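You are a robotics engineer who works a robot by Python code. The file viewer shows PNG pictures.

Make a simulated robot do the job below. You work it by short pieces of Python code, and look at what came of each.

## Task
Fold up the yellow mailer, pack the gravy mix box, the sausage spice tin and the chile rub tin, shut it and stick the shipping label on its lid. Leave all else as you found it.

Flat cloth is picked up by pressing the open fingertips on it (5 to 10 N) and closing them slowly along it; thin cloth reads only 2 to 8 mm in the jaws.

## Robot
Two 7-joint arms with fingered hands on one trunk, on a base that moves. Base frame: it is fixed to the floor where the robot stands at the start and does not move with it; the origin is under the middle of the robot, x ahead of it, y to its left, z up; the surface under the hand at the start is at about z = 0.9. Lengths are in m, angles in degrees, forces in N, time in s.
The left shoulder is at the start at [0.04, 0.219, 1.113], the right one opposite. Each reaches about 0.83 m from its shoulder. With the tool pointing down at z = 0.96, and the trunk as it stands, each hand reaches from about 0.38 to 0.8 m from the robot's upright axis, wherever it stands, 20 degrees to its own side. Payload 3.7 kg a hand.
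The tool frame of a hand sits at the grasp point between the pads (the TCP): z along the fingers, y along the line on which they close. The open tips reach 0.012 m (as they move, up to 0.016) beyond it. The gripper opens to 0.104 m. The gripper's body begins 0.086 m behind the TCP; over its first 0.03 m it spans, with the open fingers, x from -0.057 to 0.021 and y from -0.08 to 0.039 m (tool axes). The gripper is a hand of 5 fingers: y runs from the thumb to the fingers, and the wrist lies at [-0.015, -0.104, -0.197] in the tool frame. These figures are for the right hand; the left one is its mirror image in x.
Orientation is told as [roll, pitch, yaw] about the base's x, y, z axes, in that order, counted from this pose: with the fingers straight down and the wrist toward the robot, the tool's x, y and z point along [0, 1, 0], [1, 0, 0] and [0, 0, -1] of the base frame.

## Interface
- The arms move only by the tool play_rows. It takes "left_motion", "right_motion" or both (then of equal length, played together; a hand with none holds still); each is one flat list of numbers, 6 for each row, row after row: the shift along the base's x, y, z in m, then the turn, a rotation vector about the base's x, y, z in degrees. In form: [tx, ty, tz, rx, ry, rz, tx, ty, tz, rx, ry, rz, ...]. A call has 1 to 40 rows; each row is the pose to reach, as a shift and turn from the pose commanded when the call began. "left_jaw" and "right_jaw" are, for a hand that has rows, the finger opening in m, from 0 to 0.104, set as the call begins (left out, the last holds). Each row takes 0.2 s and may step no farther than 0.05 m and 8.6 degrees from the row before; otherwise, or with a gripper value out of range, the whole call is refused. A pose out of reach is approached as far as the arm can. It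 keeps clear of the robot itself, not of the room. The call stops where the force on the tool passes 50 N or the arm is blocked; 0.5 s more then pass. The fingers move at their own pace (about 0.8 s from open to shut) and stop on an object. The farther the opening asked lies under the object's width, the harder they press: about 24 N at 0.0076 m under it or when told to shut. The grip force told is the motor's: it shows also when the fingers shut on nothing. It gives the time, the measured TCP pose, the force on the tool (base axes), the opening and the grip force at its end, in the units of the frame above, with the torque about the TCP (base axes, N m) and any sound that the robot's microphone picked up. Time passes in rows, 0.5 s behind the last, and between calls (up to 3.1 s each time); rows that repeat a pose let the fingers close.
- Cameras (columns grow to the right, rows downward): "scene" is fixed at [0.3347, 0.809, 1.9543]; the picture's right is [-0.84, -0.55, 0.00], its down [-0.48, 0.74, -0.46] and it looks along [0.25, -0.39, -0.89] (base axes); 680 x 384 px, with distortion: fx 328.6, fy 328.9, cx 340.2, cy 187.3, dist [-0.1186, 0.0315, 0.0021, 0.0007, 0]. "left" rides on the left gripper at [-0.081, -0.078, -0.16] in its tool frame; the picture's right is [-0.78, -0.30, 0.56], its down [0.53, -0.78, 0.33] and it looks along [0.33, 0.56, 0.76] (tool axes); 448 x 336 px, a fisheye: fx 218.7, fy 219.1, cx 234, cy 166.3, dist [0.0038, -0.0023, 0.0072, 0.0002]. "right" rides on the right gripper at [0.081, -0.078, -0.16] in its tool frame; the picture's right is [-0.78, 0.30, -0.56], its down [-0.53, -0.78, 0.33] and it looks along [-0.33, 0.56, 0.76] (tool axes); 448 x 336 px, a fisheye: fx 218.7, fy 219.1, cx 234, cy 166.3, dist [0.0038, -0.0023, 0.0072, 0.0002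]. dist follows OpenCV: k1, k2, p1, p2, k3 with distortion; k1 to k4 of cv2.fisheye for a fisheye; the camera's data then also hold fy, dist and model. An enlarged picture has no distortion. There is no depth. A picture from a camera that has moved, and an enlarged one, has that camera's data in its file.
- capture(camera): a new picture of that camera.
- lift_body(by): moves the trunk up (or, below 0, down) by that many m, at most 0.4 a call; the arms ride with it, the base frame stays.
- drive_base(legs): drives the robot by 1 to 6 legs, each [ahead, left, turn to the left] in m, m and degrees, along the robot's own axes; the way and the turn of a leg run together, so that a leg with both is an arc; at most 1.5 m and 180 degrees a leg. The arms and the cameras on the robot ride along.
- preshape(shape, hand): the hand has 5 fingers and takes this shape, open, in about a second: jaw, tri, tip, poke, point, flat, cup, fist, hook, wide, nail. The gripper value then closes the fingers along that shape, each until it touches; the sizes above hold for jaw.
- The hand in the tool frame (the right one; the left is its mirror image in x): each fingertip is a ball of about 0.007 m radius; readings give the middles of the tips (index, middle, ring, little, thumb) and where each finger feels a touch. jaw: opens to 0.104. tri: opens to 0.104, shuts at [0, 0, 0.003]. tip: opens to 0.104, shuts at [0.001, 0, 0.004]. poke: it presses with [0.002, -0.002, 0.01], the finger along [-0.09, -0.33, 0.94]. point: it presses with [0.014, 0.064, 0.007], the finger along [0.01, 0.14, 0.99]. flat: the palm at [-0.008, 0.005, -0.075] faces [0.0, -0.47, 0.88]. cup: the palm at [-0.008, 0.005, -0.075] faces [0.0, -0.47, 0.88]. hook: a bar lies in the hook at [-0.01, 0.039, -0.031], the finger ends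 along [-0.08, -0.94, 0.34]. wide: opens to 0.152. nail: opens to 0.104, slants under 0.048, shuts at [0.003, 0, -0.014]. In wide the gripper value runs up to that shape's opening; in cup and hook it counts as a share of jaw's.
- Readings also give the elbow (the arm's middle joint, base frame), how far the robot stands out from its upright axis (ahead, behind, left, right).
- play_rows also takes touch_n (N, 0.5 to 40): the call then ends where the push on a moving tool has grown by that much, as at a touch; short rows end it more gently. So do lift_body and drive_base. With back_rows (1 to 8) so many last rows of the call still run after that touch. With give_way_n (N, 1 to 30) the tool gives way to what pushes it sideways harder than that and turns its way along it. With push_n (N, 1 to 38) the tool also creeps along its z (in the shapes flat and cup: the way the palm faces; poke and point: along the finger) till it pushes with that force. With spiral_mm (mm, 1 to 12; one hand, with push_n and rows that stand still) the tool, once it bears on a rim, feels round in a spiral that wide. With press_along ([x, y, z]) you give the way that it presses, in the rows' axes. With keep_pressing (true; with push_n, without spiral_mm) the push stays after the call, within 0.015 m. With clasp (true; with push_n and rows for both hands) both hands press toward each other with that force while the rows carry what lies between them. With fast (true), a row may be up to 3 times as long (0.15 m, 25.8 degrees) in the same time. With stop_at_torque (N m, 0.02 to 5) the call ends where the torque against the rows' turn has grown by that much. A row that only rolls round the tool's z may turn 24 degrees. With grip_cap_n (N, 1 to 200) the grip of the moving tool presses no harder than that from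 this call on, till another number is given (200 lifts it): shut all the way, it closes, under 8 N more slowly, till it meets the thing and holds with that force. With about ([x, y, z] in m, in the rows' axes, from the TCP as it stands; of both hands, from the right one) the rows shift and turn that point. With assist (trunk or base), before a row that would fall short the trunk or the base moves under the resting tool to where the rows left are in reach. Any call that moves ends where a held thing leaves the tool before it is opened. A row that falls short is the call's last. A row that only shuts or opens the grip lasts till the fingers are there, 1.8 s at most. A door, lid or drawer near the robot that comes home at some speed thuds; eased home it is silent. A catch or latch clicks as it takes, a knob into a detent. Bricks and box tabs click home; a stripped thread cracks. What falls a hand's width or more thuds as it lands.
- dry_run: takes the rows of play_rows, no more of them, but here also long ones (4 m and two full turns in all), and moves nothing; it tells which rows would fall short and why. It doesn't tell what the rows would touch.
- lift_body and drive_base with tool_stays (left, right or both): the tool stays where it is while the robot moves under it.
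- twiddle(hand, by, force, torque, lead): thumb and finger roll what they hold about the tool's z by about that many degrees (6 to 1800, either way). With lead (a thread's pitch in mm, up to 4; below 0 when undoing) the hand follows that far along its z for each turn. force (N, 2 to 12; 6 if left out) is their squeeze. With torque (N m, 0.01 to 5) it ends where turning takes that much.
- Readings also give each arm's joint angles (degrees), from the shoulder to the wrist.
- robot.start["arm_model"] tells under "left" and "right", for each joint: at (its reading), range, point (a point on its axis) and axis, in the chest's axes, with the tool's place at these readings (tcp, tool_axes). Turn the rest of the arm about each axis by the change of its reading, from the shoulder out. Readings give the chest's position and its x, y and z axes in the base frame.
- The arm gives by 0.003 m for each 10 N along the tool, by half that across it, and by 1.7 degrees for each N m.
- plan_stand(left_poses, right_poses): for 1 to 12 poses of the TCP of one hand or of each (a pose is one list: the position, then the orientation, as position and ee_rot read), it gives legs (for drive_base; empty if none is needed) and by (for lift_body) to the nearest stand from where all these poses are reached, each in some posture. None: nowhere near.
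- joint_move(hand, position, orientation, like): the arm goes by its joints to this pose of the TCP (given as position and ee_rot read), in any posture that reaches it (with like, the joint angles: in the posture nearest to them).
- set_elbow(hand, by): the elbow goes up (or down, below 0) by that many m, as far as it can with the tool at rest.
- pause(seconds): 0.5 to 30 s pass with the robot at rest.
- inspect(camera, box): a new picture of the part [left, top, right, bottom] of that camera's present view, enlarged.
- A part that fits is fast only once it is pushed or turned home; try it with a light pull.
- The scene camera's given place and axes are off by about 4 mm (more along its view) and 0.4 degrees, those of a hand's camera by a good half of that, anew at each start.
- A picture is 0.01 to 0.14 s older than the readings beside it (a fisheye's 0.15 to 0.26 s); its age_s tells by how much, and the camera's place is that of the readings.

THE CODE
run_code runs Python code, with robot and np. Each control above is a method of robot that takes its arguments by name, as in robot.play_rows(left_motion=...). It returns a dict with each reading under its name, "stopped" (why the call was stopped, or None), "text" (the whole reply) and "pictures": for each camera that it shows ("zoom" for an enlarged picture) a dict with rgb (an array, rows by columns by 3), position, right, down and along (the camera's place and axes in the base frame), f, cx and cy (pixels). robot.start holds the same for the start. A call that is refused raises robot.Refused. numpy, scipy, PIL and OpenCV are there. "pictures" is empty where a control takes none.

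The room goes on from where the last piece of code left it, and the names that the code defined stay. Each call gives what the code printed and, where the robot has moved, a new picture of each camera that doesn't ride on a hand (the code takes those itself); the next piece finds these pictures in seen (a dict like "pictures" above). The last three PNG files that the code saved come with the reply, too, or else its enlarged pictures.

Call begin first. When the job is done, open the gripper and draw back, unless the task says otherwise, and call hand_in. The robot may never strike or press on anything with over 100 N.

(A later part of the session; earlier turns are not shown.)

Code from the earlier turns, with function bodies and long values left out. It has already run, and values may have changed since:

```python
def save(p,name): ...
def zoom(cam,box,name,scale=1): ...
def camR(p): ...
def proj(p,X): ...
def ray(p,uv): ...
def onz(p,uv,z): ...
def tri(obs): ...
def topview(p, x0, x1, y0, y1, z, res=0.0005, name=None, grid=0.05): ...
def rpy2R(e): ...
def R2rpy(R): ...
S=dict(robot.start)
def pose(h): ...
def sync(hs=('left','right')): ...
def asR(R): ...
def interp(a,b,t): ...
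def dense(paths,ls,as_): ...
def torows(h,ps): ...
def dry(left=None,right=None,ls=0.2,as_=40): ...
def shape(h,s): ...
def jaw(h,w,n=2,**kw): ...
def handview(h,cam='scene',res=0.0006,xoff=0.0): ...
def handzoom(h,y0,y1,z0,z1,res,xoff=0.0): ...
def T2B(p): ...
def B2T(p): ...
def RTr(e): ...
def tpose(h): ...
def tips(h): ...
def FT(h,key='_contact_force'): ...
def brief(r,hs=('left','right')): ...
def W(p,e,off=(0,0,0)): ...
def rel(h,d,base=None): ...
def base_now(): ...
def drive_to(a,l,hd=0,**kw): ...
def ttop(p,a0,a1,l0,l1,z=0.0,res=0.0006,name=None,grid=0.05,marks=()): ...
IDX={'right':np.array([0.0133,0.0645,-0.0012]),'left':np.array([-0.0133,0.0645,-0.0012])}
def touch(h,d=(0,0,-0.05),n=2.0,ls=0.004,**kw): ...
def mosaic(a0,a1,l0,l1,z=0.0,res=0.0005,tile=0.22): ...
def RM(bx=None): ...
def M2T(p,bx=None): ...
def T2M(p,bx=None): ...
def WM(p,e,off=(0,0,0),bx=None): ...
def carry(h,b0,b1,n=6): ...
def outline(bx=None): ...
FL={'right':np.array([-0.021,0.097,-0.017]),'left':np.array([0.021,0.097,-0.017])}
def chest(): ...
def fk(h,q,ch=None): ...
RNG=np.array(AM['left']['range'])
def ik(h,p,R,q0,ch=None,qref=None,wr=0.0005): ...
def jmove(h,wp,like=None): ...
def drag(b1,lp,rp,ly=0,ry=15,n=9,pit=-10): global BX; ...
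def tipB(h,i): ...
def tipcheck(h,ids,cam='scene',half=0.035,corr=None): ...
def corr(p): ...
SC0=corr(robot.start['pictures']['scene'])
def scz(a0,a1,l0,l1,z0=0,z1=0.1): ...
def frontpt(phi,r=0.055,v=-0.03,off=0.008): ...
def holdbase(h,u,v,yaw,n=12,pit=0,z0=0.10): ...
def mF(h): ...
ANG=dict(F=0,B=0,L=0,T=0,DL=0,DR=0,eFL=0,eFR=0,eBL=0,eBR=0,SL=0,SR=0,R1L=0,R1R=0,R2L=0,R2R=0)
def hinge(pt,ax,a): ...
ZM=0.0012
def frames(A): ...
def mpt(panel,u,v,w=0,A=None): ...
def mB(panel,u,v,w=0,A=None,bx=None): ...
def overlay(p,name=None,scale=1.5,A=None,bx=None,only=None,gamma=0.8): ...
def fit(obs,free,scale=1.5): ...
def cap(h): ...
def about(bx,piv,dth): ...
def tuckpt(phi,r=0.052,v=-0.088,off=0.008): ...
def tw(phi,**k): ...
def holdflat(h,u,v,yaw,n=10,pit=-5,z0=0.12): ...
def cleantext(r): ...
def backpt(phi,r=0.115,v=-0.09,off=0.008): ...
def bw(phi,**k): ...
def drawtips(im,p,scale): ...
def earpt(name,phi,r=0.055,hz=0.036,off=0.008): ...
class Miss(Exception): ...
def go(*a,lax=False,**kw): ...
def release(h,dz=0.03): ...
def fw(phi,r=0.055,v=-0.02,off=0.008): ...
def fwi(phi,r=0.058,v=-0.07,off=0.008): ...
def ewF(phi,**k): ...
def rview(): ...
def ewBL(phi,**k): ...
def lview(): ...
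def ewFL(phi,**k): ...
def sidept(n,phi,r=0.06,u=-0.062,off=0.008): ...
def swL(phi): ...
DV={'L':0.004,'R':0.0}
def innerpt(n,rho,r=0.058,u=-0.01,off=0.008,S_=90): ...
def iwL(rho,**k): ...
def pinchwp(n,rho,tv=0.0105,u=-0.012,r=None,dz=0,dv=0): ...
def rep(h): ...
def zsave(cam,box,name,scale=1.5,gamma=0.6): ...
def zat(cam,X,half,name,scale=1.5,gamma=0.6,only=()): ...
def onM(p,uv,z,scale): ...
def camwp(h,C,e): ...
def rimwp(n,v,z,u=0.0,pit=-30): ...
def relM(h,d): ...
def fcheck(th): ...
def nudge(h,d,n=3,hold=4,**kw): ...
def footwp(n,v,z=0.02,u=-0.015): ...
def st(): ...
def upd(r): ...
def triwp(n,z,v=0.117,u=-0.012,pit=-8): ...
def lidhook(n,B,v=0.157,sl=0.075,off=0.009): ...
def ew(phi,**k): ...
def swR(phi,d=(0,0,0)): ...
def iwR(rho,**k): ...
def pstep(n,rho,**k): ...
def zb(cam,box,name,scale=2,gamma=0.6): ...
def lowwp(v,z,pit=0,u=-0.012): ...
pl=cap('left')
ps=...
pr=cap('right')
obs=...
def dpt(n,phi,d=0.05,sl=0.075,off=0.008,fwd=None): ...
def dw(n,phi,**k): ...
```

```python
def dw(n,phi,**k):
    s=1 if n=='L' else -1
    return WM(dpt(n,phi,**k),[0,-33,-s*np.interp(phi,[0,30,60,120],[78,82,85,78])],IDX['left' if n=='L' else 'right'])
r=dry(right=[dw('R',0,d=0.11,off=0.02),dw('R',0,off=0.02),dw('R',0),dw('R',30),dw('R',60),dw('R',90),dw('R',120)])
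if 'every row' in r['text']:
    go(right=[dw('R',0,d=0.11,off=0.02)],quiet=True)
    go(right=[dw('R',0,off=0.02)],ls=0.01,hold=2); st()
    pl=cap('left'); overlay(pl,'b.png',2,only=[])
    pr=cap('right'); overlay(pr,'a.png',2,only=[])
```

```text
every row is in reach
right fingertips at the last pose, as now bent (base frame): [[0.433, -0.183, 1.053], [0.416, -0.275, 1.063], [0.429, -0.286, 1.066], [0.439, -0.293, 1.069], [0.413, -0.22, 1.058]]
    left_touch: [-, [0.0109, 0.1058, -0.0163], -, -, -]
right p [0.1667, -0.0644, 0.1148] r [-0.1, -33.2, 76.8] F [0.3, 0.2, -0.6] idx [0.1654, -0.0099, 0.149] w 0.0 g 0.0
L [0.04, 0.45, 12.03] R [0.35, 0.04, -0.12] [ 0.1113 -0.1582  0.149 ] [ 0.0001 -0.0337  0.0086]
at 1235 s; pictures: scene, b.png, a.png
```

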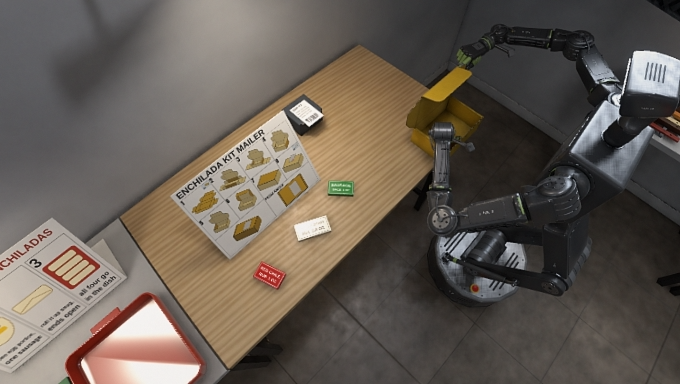

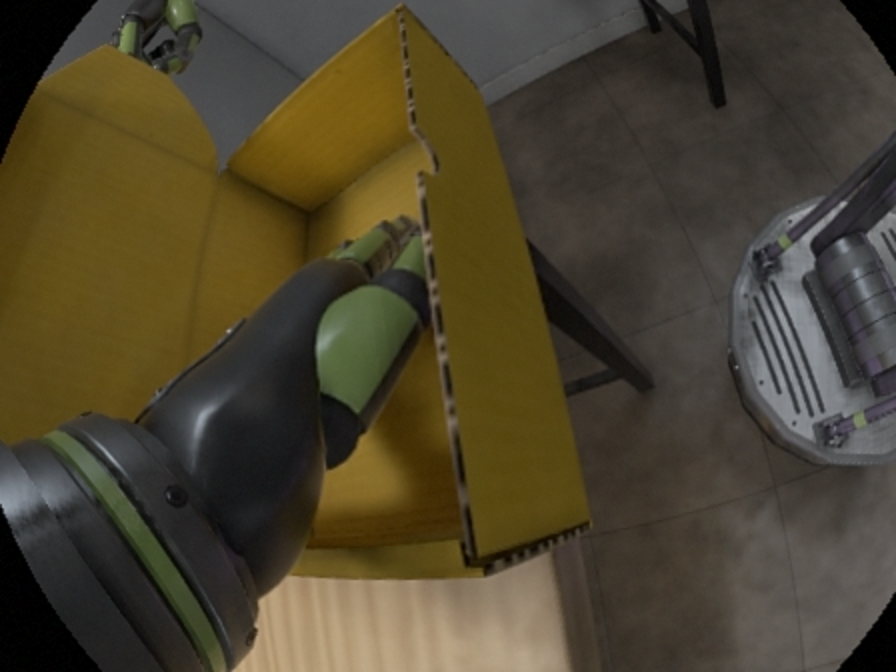

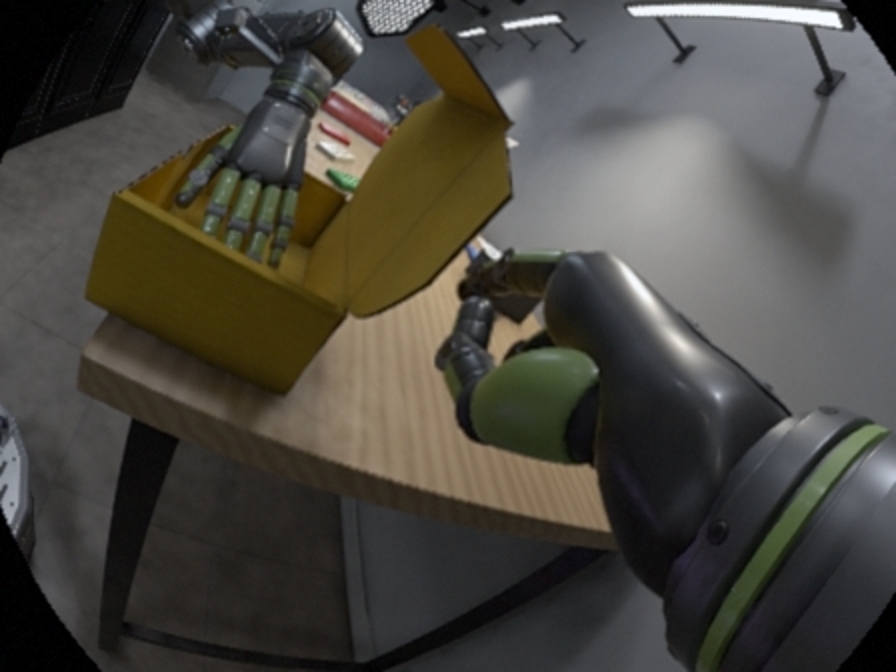

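```python
for ph in ([0,10,20],[30,40],[50,60]):
    go(right=[dw('R',p) for p in ph],ls=0.005,hold=2,quiet=True); print(ph[-1],end=' '); st()
    if np.linalg.norm(mF('right'))>7: break
pl=cap('left'); overlay(pl,'b.png',2,only=[])
pr=cap('right'); overlay(pr,'a.png',2,only=[])
```

```text
20 L [0.19, 0.46, 12.1] R [1.39, -0.32, 0.64] [ 0.0747 -0.16    0.1497] [ 0.0001 -0.0339  0.0088]
40 L [-0.32, 2.27, 12.04] R [2.82, -1.49, -0.36] [ 0.053  -0.1526  0.1515] [-0.0004 -0.033   0.0077]
60 L [-0.25, 0.52, 11.98] R [2.07, -3.36, -0.14] [ 0.0395 -0.1442  0.1519] [ 0.0001 -0.0341  0.0091]
at 1241 s; pictures: scene, b.png, a.png
```

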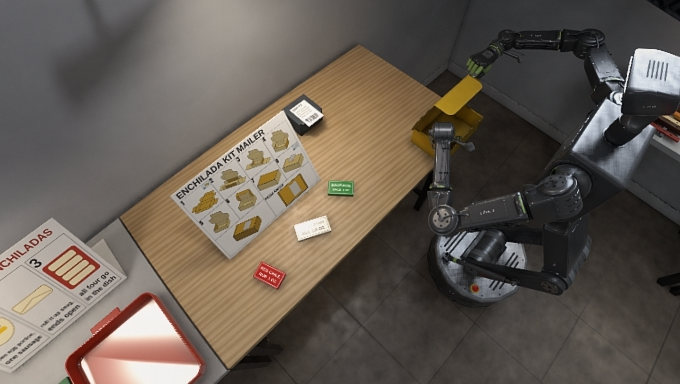

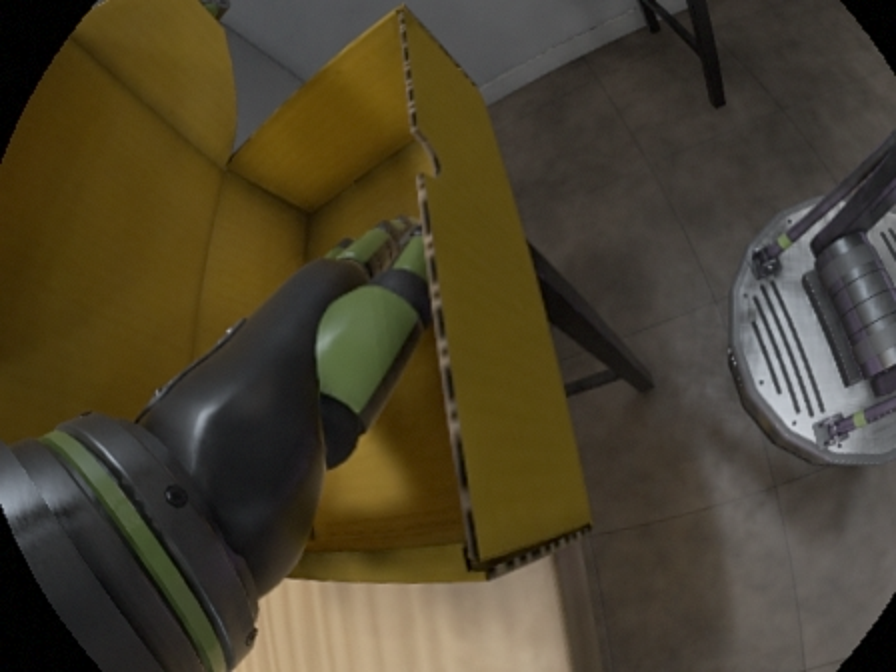

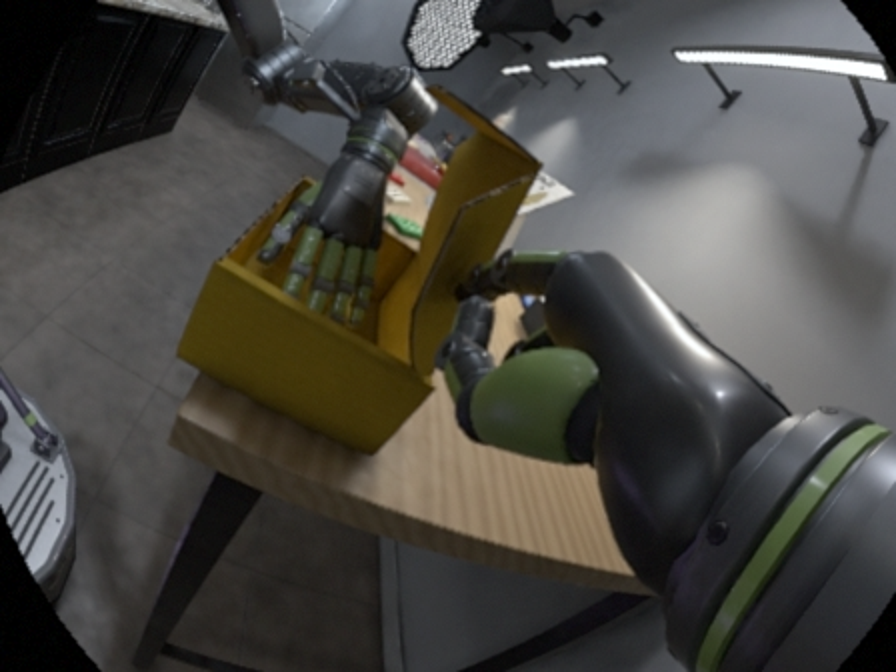

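```python
z2=zb('left',(90,50,150,110),'a.png',2)
ps=zat('scene',T2B(M2T([0.03,-0.0,0.13])),60,'c.png',1.5,only=[],gamma=0.6)
z3=zb('right',(180,130,250,210),'b.png',2)
```

```text
at 1241 s; pictures: a.png, c.png, b.png
```

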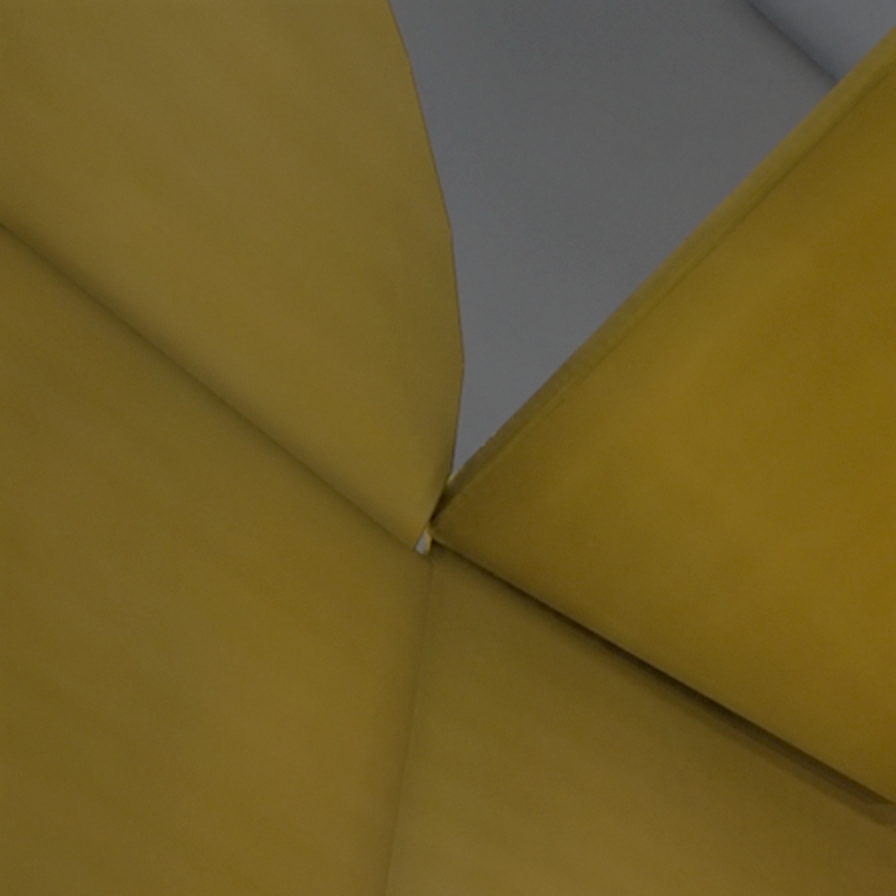

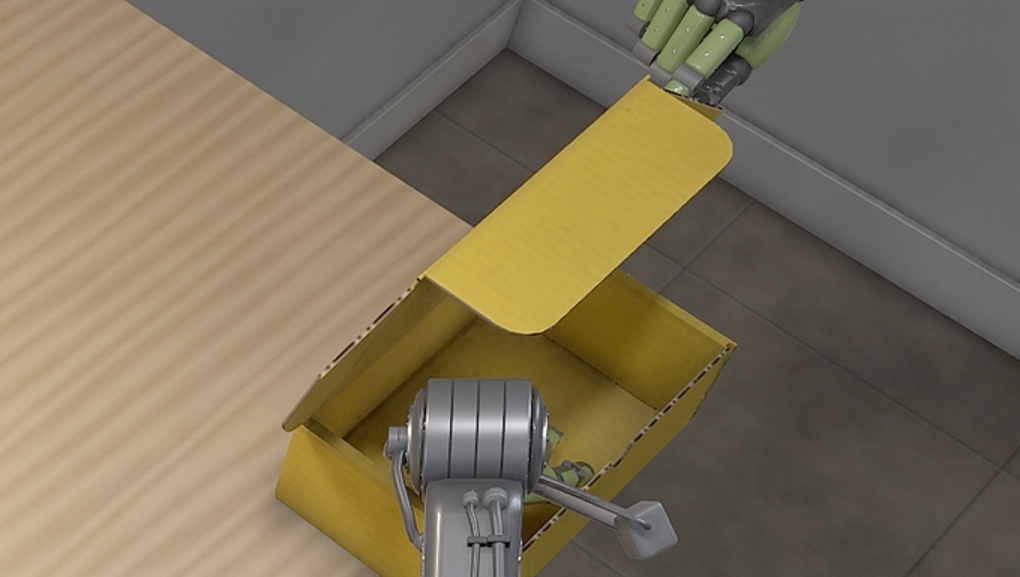

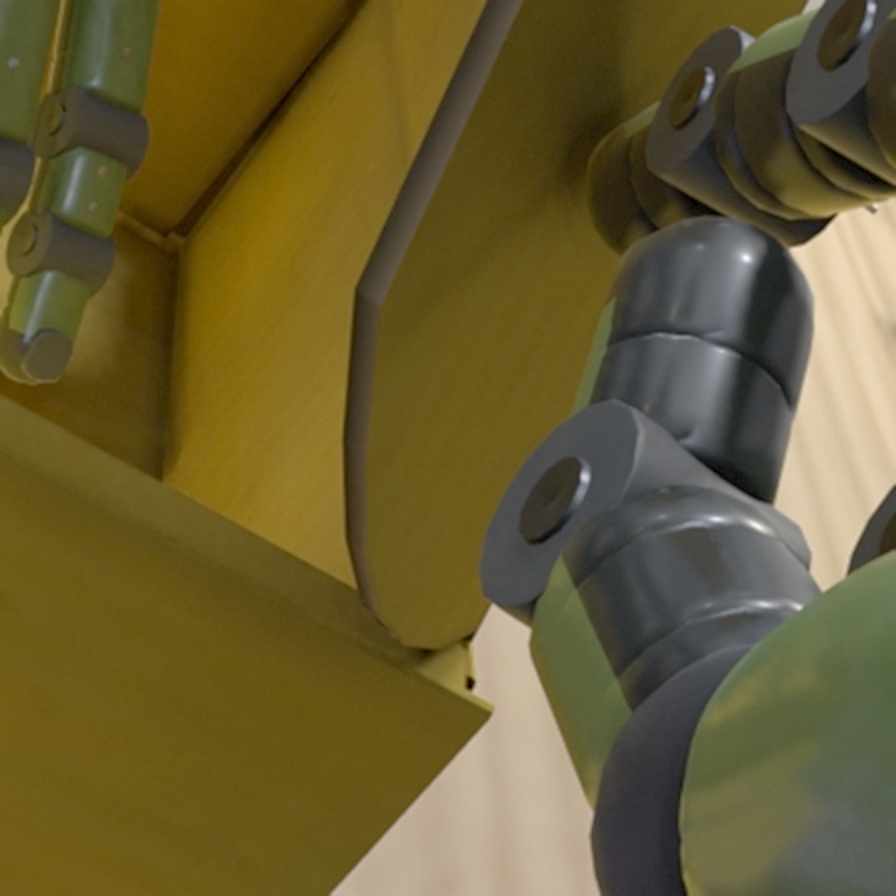

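```python
A_rest=dict(ANG)
ANG.update(B=90,L=12,DR=50)
obs=[(ps,'L',0.305,0.1098,(422,277)),(ps,'L',0.305,-0.1098,(648,76)),(ps,'DR',0.2735,-0.1768,(723,110)),(ps,'DL',0.2735,0.1768,(322,376))]
fit(obs,['L','DR'])
print(mpt('DR',0.16,-0.128),mpt('DR',0.175,-0.147))
Ti=np.linalg.inv(frames(ANG)['DR']); x=T2M(tips('right')[0])-[0,0,ZM]; print('tip in flap coords',(Ti@np.r_[x,1])[:3]-[0.154,-0.1098,0])
A_now=dict(ANG); ANG.update(A_rest)
```

```text
{'L': 13.7454, 'DR': 35.9202} res mm [-2.4, 2.0, 0.9, 1.9, -2.5, 0.7, -2.4, 0.2]
[ 0.06520295 -0.12453899  0.08149119] [ 0.05081156 -0.13992584  0.09341312]
tip in flap coords [ 0.08049136 -0.03895418 -0.00490481]
at 1241 s; pictures: none, as the robot has not moved
```

```python
for ph in (68,76,84,92,100):
    go(right=[dw('R',ph)],ls=0.003,hold=2,quiet=True); print(ph,end=' '); st()
    if np.linalg.norm(mF('right'))>10: break
pl=cap('left'); overlay(pl,'b.png',2,only=[])
pr=cap('right'); overlay(pr,'a.png',2,only=[])
ps=zat('scene',T2B(M2T([0.03,-0.0,0.13])),60,'c.png',1.5,only=[],gamma=0.6)
```

```text
68 L [-0.46, 1.74, 12.15] R [1.5, -2.96, -1.05] [ 0.0373 -0.1354  0.1523] [-0.0008 -0.0339  0.0083]
76 L [-0.23, 1.3, 11.97] R [1.11, -2.99, -0.18] [ 0.0359 -0.1292  0.1548] [-0.0009 -0.0344  0.0079]
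84 L [-0.66, 0.97, 12.7] R [0.73, -2.96, -0.21] [ 0.0334 -0.1226  0.154 ] [-0.0016 -0.0343  0.0088]
92 L [-0.37, 0.69, 11.77] R [0.37, -2.69, 0.03] [ 0.0343 -0.1157  0.1543] [-0.0013 -0.0349  0.0082]
100 L [-0.17, 1.21, 12.28] R [-0.15, -2.83, 0.84] [ 0.0355 -0.1101  0.155 ] [ 0.0002 -0.0346  0.007 ]
at 1247 s; pictures: scene, b.png, a.png, c.png
```

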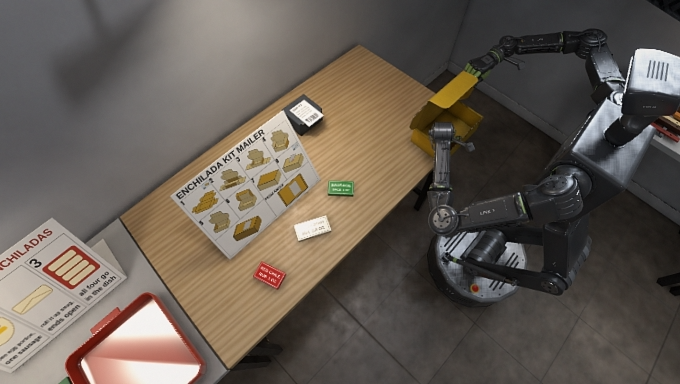

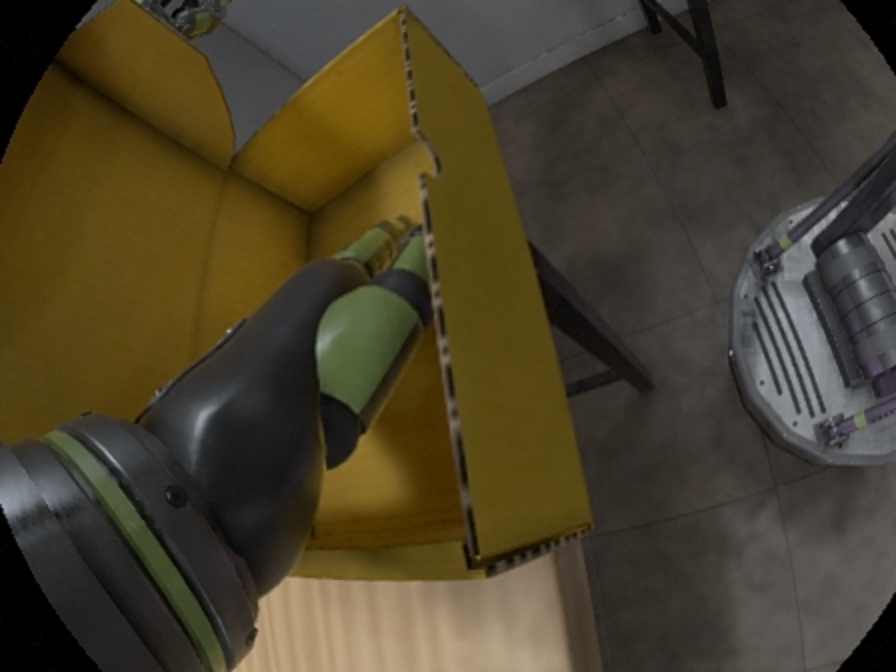

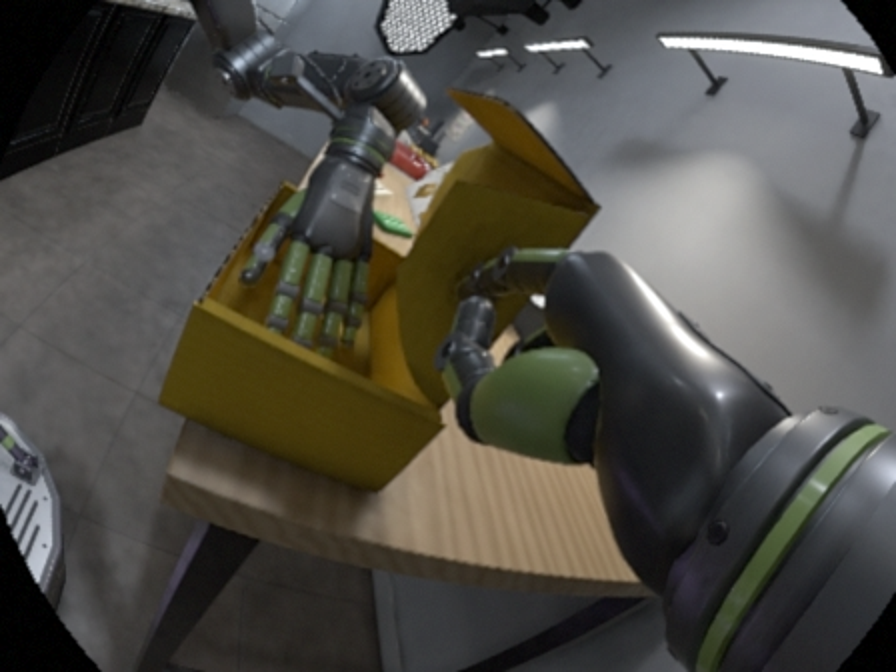

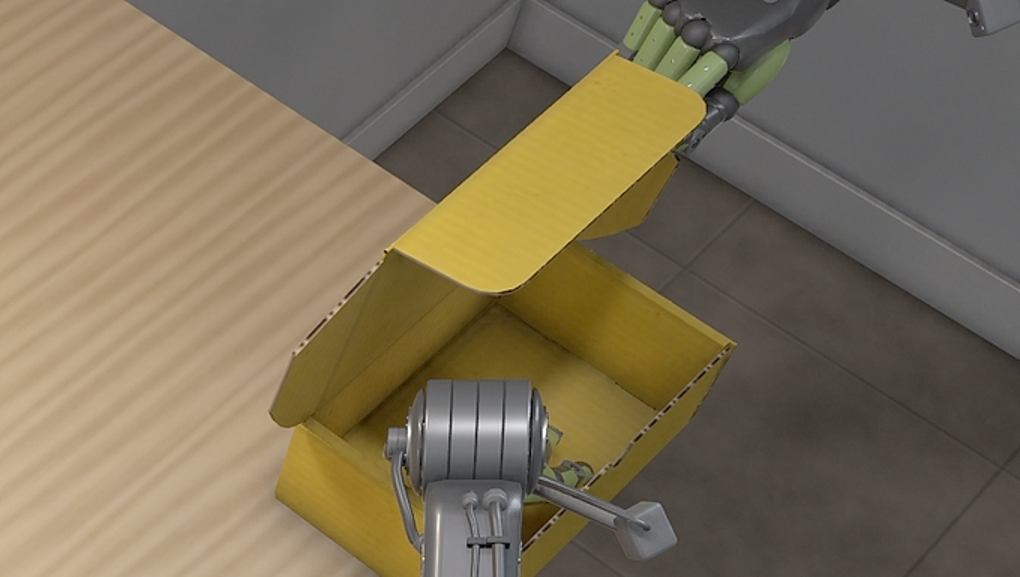

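```python
for ph in (110,120):
    go(right=[dw('R',ph)],ls=0.003,hold=2,quiet=True); print(ph,end=' '); st()
ps=zat('scene',T2B(M2T([0.03,-0.0,0.13])),60,'b.png',1.5,only=[],gamma=0.6)
upd(robot.pause(seconds=10)); st()
go(right=[dw('R',105),dw('R',90),dw('R',80,off=0.02)],ls=0.006,quiet=True)
go(right=[WM([0.0,-0.22,0.16],[0,-33,80],IDX['right'])],quiet=True)
ps2=zat('scene',T2B(M2T([0.03,-0.0,0.13])),60,'c.png',1.5,only=[],gamma=0.6)
pr=cap('right'); overlay(pr,'a.png',2,only=[])
```

```text
110 L [-0.7, 1.73, 11.9] R [-0.34, -2.91, -0.02] [ 0.0379 -0.1007  0.1549] [-0.0026 -0.0331  0.0066]
120 L [-0.03, 0.17, 11.78] R [-0.98, -2.18, 0.91] [ 0.0398 -0.0918  0.1546] [ 0.0002 -0.0337  0.0078]
L [-0.07, 0.55, 12.0] R [-0.99, -1.67, 0.31] [ 0.0414 -0.0895  0.1531] [-0.0006 -0.0339  0.0071]
at 1264 s; pictures: scene, b.png, c.png, a.png
```

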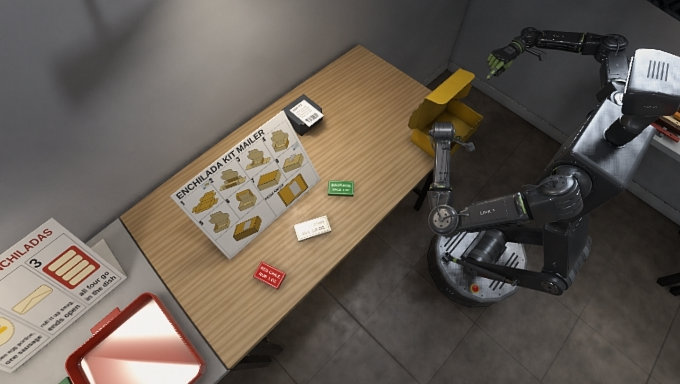

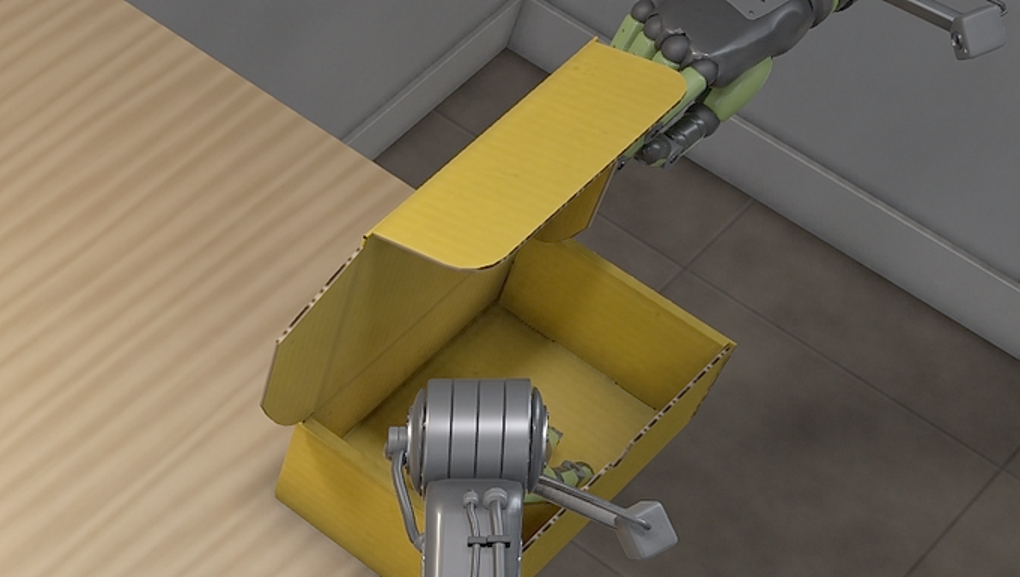

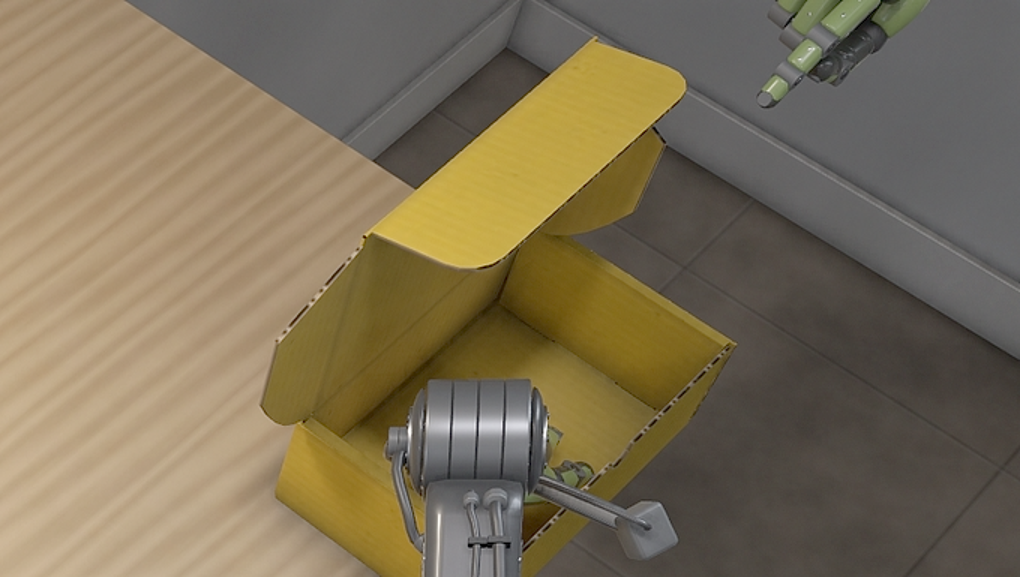

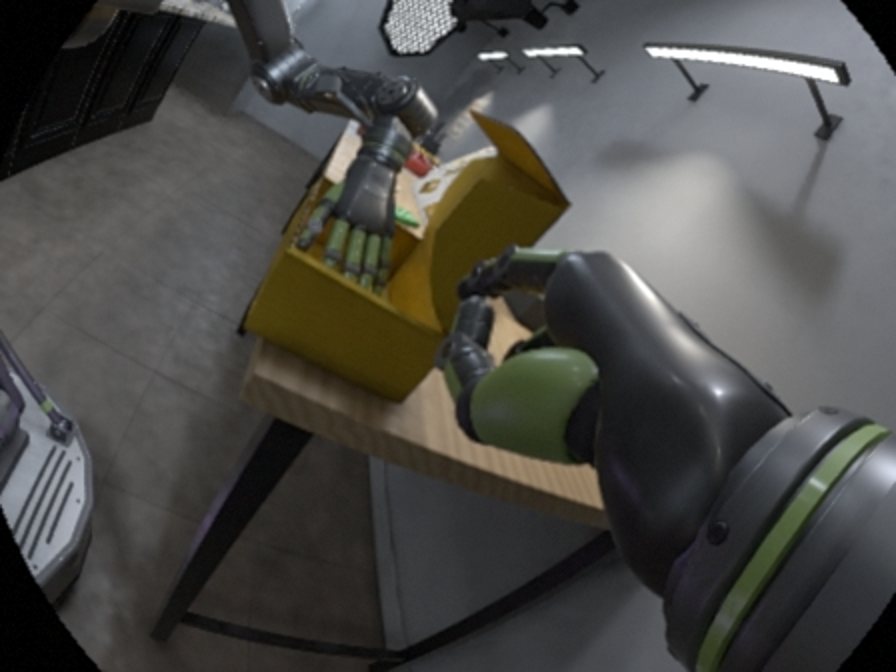

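```python
ANG.update(B=86,L=5,DR=110)
Lo=lambda p,a,b:[(p,'L',0.305,0.1098,a),(p,'L',0.305,-0.1098,b)]
fit(Lo(ps,(367,235),(596,37))+[(ps,'DR',0.2735,-0.1768,(617,166)),(ps,'DR',0.219,-0.1768,(588,229)),(ps,'DL',0.2735,0.1768,(277,343)),(ps,'DL',0.219,0.1768,(261,404))],['B','L','DR'])
fit(Lo(ps2,(367,235),(596,37))+[(ps2,'DR',0.2735,-0.1768,(666,144)),(ps2,'DR',0.219,-0.1768,(635,212)),(ps2,'DL',0.2735,0.1768,(277,343)),(ps2,'DL',0.219,0.1768,(261,404))],['B','L','DR'])
pl=cap('left'); overlay(pl,'b.png',2,only=['DR','L','B','SR','R1R'])
```

```text
{'B': 90.2019, 'L': -1.1127, 'DR': 126.4697} res mm [-1.1, 1.4, 1.4, 2.0, 0.1, -2.5, -0.4, -0.0, 0.0, -0.6, -0.7, 0.5]
{'B': 90.9955, 'L': -2.6264, 'DR': 97.1872} res mm [-1.8, 1.0, 0.6, 1.5, -0.0, 0.2, 0.2, 0.0, -0.3, -0.9, -0.5, 0.7]
at 1264 s; pictures: b.png
```

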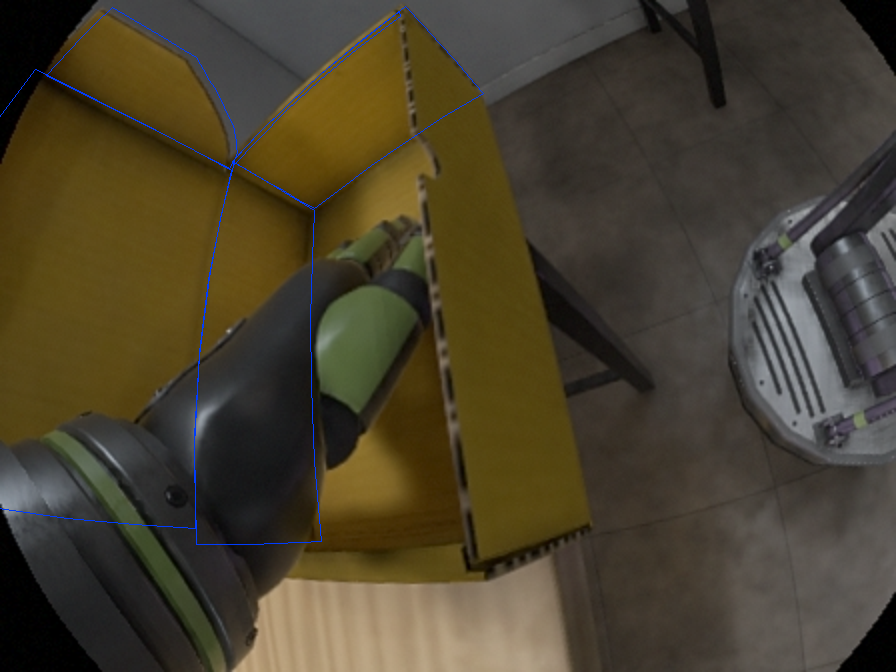

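```python
ANG.update(B=87,L=3.3,DR=97)
release('left',0.03)
p,R=pose('left'); print(T2M(tips('left')).round(3))
go(left=[relM('left',(-0.015,0.03,0.05)),relM('left',(-0.05,0.10,0.13))],ls=0.02,quiet=True)
go(left=[WM([-0.04,0.22,0.17],[0,-25,-70],FL['left'])],quiet=True)
shape('left','point'); shape('right','jaw'); jaw('right',0.0,n=4,quiet=True,grip_cap_n=24)
ps=zat('scene',T2B(M2T([0.03,-0.0,0.11])),60,'c.png',1.5,only=['F','B','L','T','DL','DR','SR','SL','R1R','R1L'],gamma=0.6)
dry(right=[WM([-0.06,-0.05,0.14],[0,-5,15]),WM([0.005,-0.02,0.10],[0,-5,15]),WM([0.005,-0.02,0.012],[0,-5,15])])
dry(left=[dw('L',0,d=0.11,off=0.02),dw('L',0,off=0.02),dw('L',0),dw('L',30),dw('L',60),dw('L',90),dw('L',120)])
```

```text
[[-0.025 -0.032  0.032]
 [-0.    -0.035  0.024]
 [ 0.02  -0.023  0.03 ]
 [ 0.036  0.002  0.044]
 [-0.06  -0.004  0.058]]
right hand would fall short: row 2, 3, 4 (row 2: joint 5, 6, 7 at its end (1 is at the shoulder); short by 0.06 m and 18.0 degrees; another posture of the arm reaches the last pose; with assist the robot looks for a place from which the rows are in reach)
right fingertips at the last pose, as now bent (base frame): [[0.418, -0.098, 0.908], [0.417, -0.118, 0.908], [0.42, -0.134, 0.912], [0.456, -0.148, 0.927], [0.416, -0.107, 0.91]]
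every row is in reach
left fingertips at the last pose, as now bent (base frame): [[0.462, 0.001, 1.051], [0.485, 0.09, 1.061], [0.501, 0.095, 1.064], [0.513, 0.097, 1.068], [0.458, 0.042, 1.057]]
at 1277 s; pictures: scene, c.png
```

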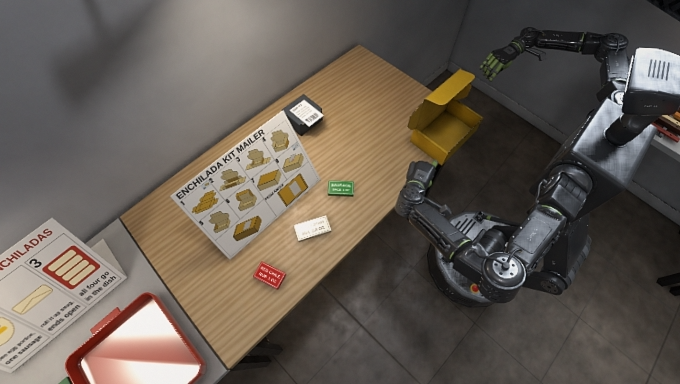

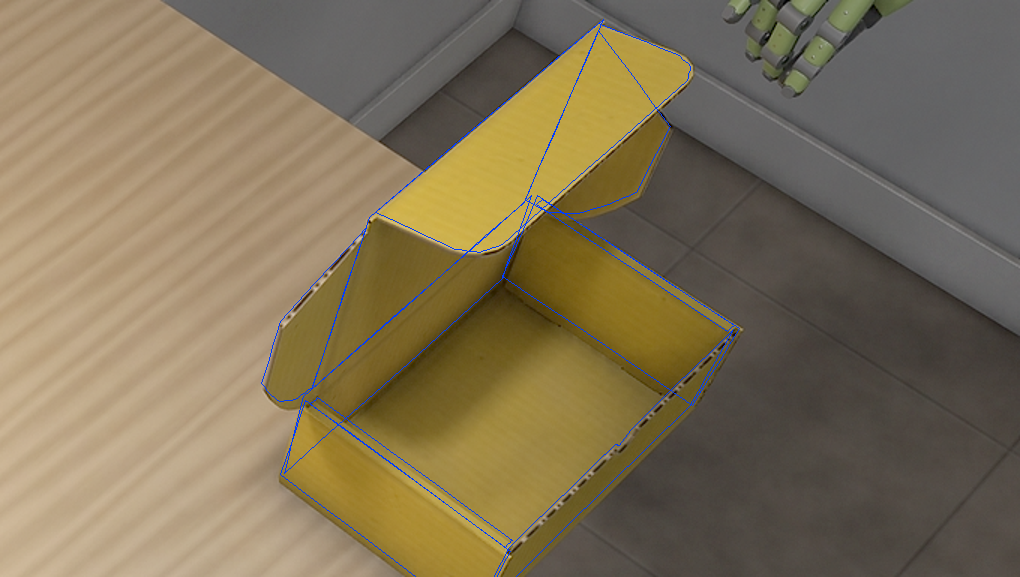

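```python
print(S['right_joint angles'],S['left_joint angles'])
rng=np.random.default_rng(0)
def sols(h,wp,n=25):
    out=[]
    for i in range(n):
        q0=RNG[:,0]+(RNG[:,1]-RNG[:,0])*(0.15+0.7*rng.random(7))
        q,e,ea=ik(h,*wp,q0,qref=(RNG[:,0]+RNG[:,1])/2,wr=0.002)
        if e<0.002 and ea<1:
            m=np.min(np.minimum(q-RNG[:,0],RNG[:,1]-q))
            if not any(np.abs(q-o[0]).max()<15 for o in out): out.append((q,m))
    for q,m in out: print(q.tolist(),'margin',round(m,1),'elbow',np.round(B2T(fk(h,q)[2]),2) if np.shape(fk(h,q)[2])==(3,) else '')
    return out
for e in ([0,-5,15],[0,-10,40]):
    print(e); sols('right',WM([0.005,-0.02,0.012],e))
for e in ([0,-10,40],[0,-15,50]):
    dry(right=[WM([-0.06,-0.06,0.14],e),WM([0.0,-0.02,0.10],e),WM([0.0,-0.02,0.012],e)])
```

```text
[95.4, 69.8, -110.7, 88.8, -11.9, 57.9, 83.8] [7.1, 96.7, -23.3, 104.8, 160.0, -54.4, -91.8]
[0, -5, 15]
[26.7, 1.5, -40.1, 111.0, -0.7, -92.9, 28.2] margin 22.1 elbow 
[88.3, 20.1, -109.0, 110.9, -143.2, 69.2, -86.5] margin 20.8 elbow 
[0, -10, 40]
[35.1, 19.5, -47.8, 112.2, 27.3, -73.1, 19.6] margin 31.8 elbow 
[74.6, 31.9, -95.1, 112.1, -146.2, 51.8, -121.3] margin 17.8 elbow 
right hand would fall short: row 2 (row 2: joint 6, 7 at its end (1 is at the shoulder); short by 0.008 m and 2.0 degrees; another posture of the arm reaches the last pose; with assist the robot looks for a place from which the rows are in reach)
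right fingertips at the last pose, as now bent (base frame): [[0.409, -0.096, 0.908], [0.416, -0.115, 0.909], [0.426, -0.128, 0.912], [0.464, -0.126, 0.93], [0.411, -0.105, 0.911]]
every row is in reach
right fingertips at the last pose, as now bent (base frame): [[0.408, -0.096, 0.908], [0.418, -0.114, 0.909], [0.429, -0.125, 0.912], [0.465, -0.118, 0.934], [0.411, -0.105, 0.911]]
at 1277 s; pictures: scene
```

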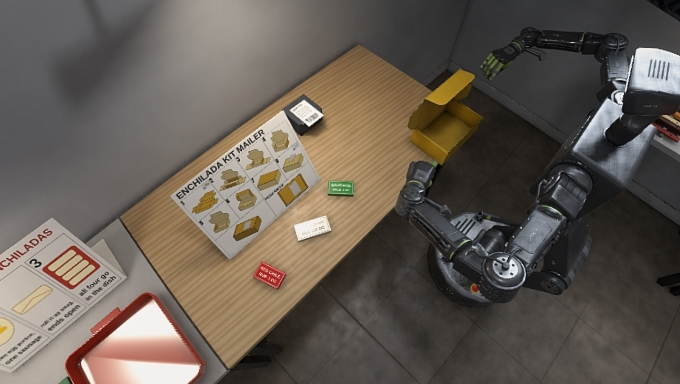

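```python
for uv in [(462,68),(520,110),(560,137)]:
    print(B2T(onz(SC0,uv,0.0)).round(2))
print(B2T(S['right_elbow']).round(2),B2T(S['left_elbow']).round(2), B2T(S['chest position']).round(2) if 'chest position' in S else [k for k in S if 'chest' in k])
wp=WM([-0.12,-0.24,0.27],[0,-15,45])
sols('right',wp)
```

```text
[[ 0.58 -1.3  -0.9 ]]
[[-0.03 -1.25 -0.9 ]]
[[-0.39 -1.24 -0.9 ]]
[-0.24 -0.39  0.31] [-0.35  0.66  0.34] [-0.4   0.12  0.31]
[49.4, 80.0, -12.4, 137.9, 101.9, -68.9, 14.6] margin 6.1 elbow 
[16.2, 145.0, -11.8, 137.9, 15.4, 21.7, 108.9] margin 2.0 elbow 
[10.2, 96.9, 19.4, 138.2, -70.9, 52.4, -170.0] margin 2.0 elbow 
[16.5, 100.2, 11.4, 137.9, 111.6, -48.9, 7.6] margin 6.1 elbow 
[52.3, 81.8, -16.2, 137.9, -77.3, 67.0, -165.8] margin 6.1 elbow 
[16.0, 145.0, -12.4, 138.0, -162.0, -21.7, -74.1] margin 2.0 elbow
at 1277 s; pictures: none, as the robot has not moved
```

```python
wp0=WM([-0.04,-0.36,0.16],[0,-25,60]); wp=WM([-0.02,-0.36,0.14],[0,-15,30])
o=sols('right',wp)
q=ik('right',*wp,[35,30,-48,112,27,-73,20]); print(q)
dry(right=[wp0])
```

```text
[-9.9, 127.5, -17.6, 121.6, 43.2, 7.7, 64.4] margin 19.5 elbow 
[30.0, 95.2, -33.6, 121.5, 92.7, -32.7, -1.0] margin 22.5 elbow 
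[1.2, 66.0, 14.8, 121.5, 79.5, -63.5, -3.9] margin 22.5 elbow 
[-10.5, 128.8, -17.8, 121.5, -130.8, -8.7, -121.0] margin 18.2 elbow 
[11.4, 46.9, 19.2, 121.3, -108.9, 84.0, 170.0] margin 2.0 elbow 
[98.6, -20.7, 98.8, 121.4, -52.2, -113.0, -123.5] margin 2.0 elbow 
(array([ 12.6,  44.9,  19.7, 121.5,  69.8, -86.3, -10.4]), np.float64(0.0), np.float64(0.0))
every row is in reach
right fingertips at the last pose, as now bent (base frame): [[0.294, -0.42, 1.057], [0.307, -0.435, 1.057], [0.32, -0.445, 1.061], [0.351, -0.435, 1.088], [0.299, -0.428, 1.059]]
at 1277 s; pictures: scene
```

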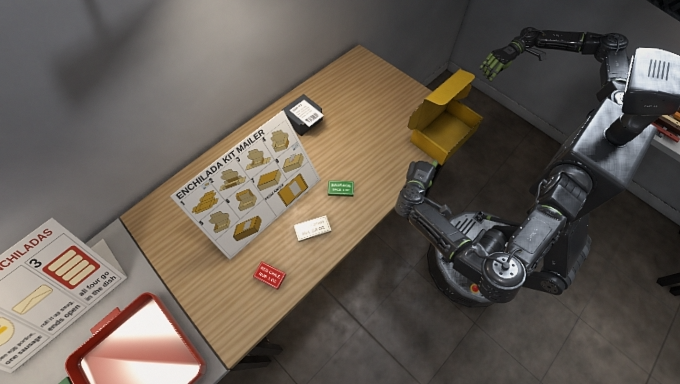

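```python
go(right=[wp0],quiet=True); print(S['right_joint angles'])
jmove('right',wp,[20,70,-10,121,80,-58,0])
dry(right=[WM([-0.10,-0.15,0.15],[0,-12,25]),WM([-0.06,-0.03,0.13],[0,-10,20]),WM([0.005,-0.02,0.09],[0,-8,20]),WM([0.005,-0.02,0.012],[0,-8,20])])
ps=zat('scene',T2B(M2T([0.03,-0.0,0.09])),60,'c.png',1.5,only=[],gamma=0.6)
```

```text
[107.0, 92.0, -108.8, 104.6, -36.2, 51.5, 112.4]
right p [0.0308, -0.2104, 0.1402] r [0.2, -14.9, 28.7] F [-0.3, 1.2, -0.5] idx [0.0328, -0.2015, 0.1372] w 0.0001 g 24.4
[-1.9, 69.9, 15.5, 121.0, 81.8, -59.4, -3.5] 
right hand would fall short: row 2, 3 (row 2: joint 4 at its end (1 is at the shoulder); short by 0.075 m and 2.0 degrees; another posture of the arm reaches the last pose; with assist the robot looks for a place from which the rows are in reach)
right fingertips at the last pose, as now bent (base frame): [[0.418, -0.099, 0.908], [0.417, -0.116, 0.908], [0.421, -0.132, 0.912], [0.457, -0.143, 0.929], [0.415, -0.106, 0.911]]
at 1282 s; pictures: scene, c.png
```

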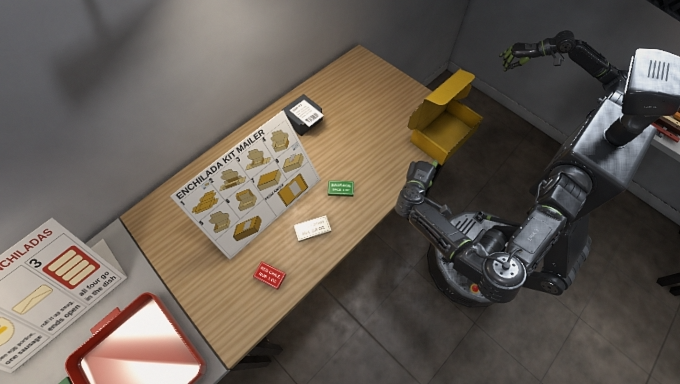

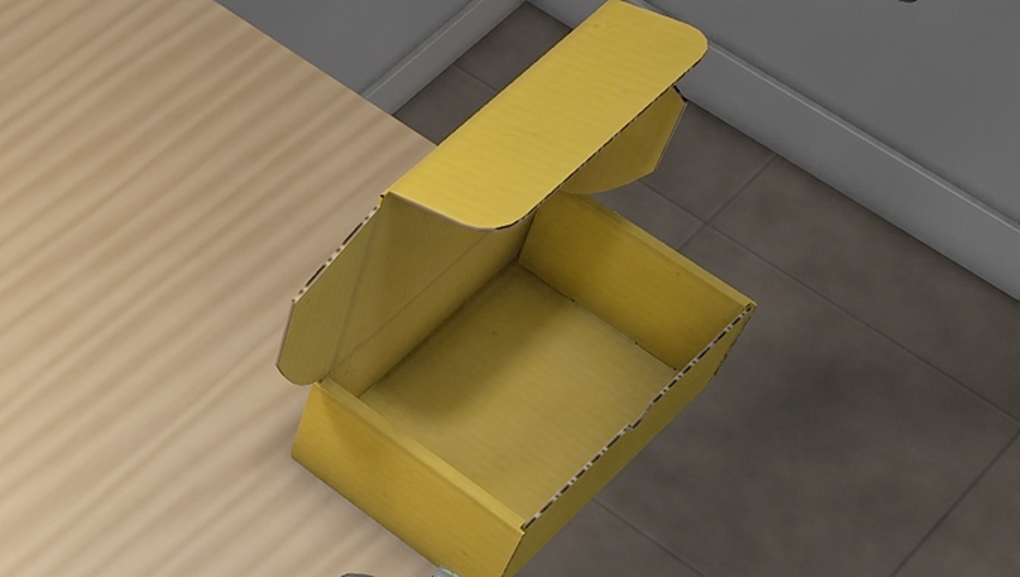

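```python
fit([(ps,'SR',-0.078,-0.1973,(755,305)),(ps,'base',0.077,0.1198,(293,456)),(ps,'SL',0.078,0.1973,(314,385)),(ps,'SL',-0.078,0.1973,(524,531)),(ps,'L',0.305,0.1098,(384,196)),(ps,'DL',0.2735,0.1768,(295,303))],['a','l','t','L'])
e=[0,0,10]
path=[WM([-0.05,-0.22,0.11],e),WM([-0.052,-0.03,0.11],e),WM([0.0,-0.02,0.085],[0,-3,15]),WM([0.005,-0.02,0.012],[0,-3,15])]
dry(right=path,ls=0.05)
```

```text
{'a': 0.0555, 'l': 0.1531, 't': -0.5826, 'L': 3.7237} res mm [-1.7, 0.8, 0.5, 0.3, 2.0, -2.7, 0.4, 0.5, -0.4, 1.2, -0.6, 0.1]
every row is in reach
right fingertips at the last pose, as now bent (base frame): [[0.417, -0.096, 0.907], [0.415, -0.113, 0.908], [0.418, -0.129, 0.911], [0.455, -0.143, 0.925], [0.414, -0.103, 0.911]]
at 1282 s; pictures: scene
```

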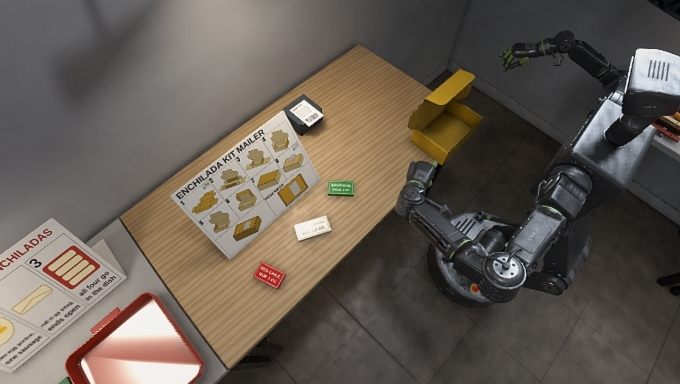

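```python
print(S['right_fingertips'])
jaw('right',0.104,n=5,quiet=True); print(S['right_fingertips'])
jaw('right',0.006,n=6,quiet=True); print(S['right_fingertips'])
```

```text
[[0.0068, 0.0051, 0.0045], [-0.0105, 0.0013, 0.003], [-0.0275, 0.004, -0.0005], [-0.0424, 0.0409, -0.0119], [-0.0013, 0.002, -0.0002]]
[[0.0061, 0.058, 0.0032], [-0.0111, 0.0589, 0.004], [-0.027, 0.0598, 0.0002], [-0.0423, 0.0567, -0.0189], [-0.0007, -0.059, 0.0019]]
[[0.0059, 0.0102, 0.0041], [-0.011, 0.0105, 0.0036], [-0.0271, 0.0113, 0.0004], [-0.0433, 0.0127, -0.0123], [0.0003, -0.0101, 0.0034]]
at 1291 s; pictures: scene
```

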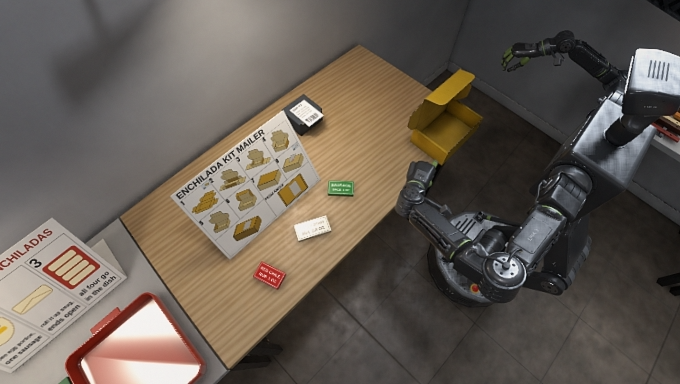

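```python
go(right=path[:3],ls=0.02,quiet=True)
go(right=[WM([0.005,-0.02,0.024],[0,-3,15])],ls=0.012,quiet=True)
h='right'
r=robot.play_rows(**{h+'_motion':torows(h,dense({h:[rel(h,(0,0,-0.022))]},0.002,7)[h])},touch_n=2.5); upd(r); sync([h])
go(**{h:[(None,None)]*8},push_n=12,press_along=[0,0,-1],keep_pressing=True)
def st(): print('L',mF('left'),'R',mF('right'),T2M(tips('left')[0]).round(4),T2M(tips('right')[0]).round(4))
st()
ps=zat('scene',T2B(M2T([0.03,-0.0,0.09])),60,'c.png',1.5,only=['F','B','L','T','DL','DR','SR','SL','R1R','R1L'],gamma=0.6)
pr=cap('right'); overlay(pr,'a.png',2,only=[])
```

```text
right_touch: [-, -, -, -, [0.002, -0.0143, 0.0119]]
right p [0.0599, 0.1351, 0.0166] r [-0.2, -3.3, 14.7] F [-1.4, -2.5, 11.1] idx [0.0685, 0.1434, 0.0131] w 0.0041 g 0.0
L [-0.1, 0.13, -0.15] R [-1.96, -1.1, 11.13] [-0.0806  0.2315  0.142 ] [ 0.0131 -0.0095  0.0131]
at 1302 s; pictures: scene, c.png, a.png
```

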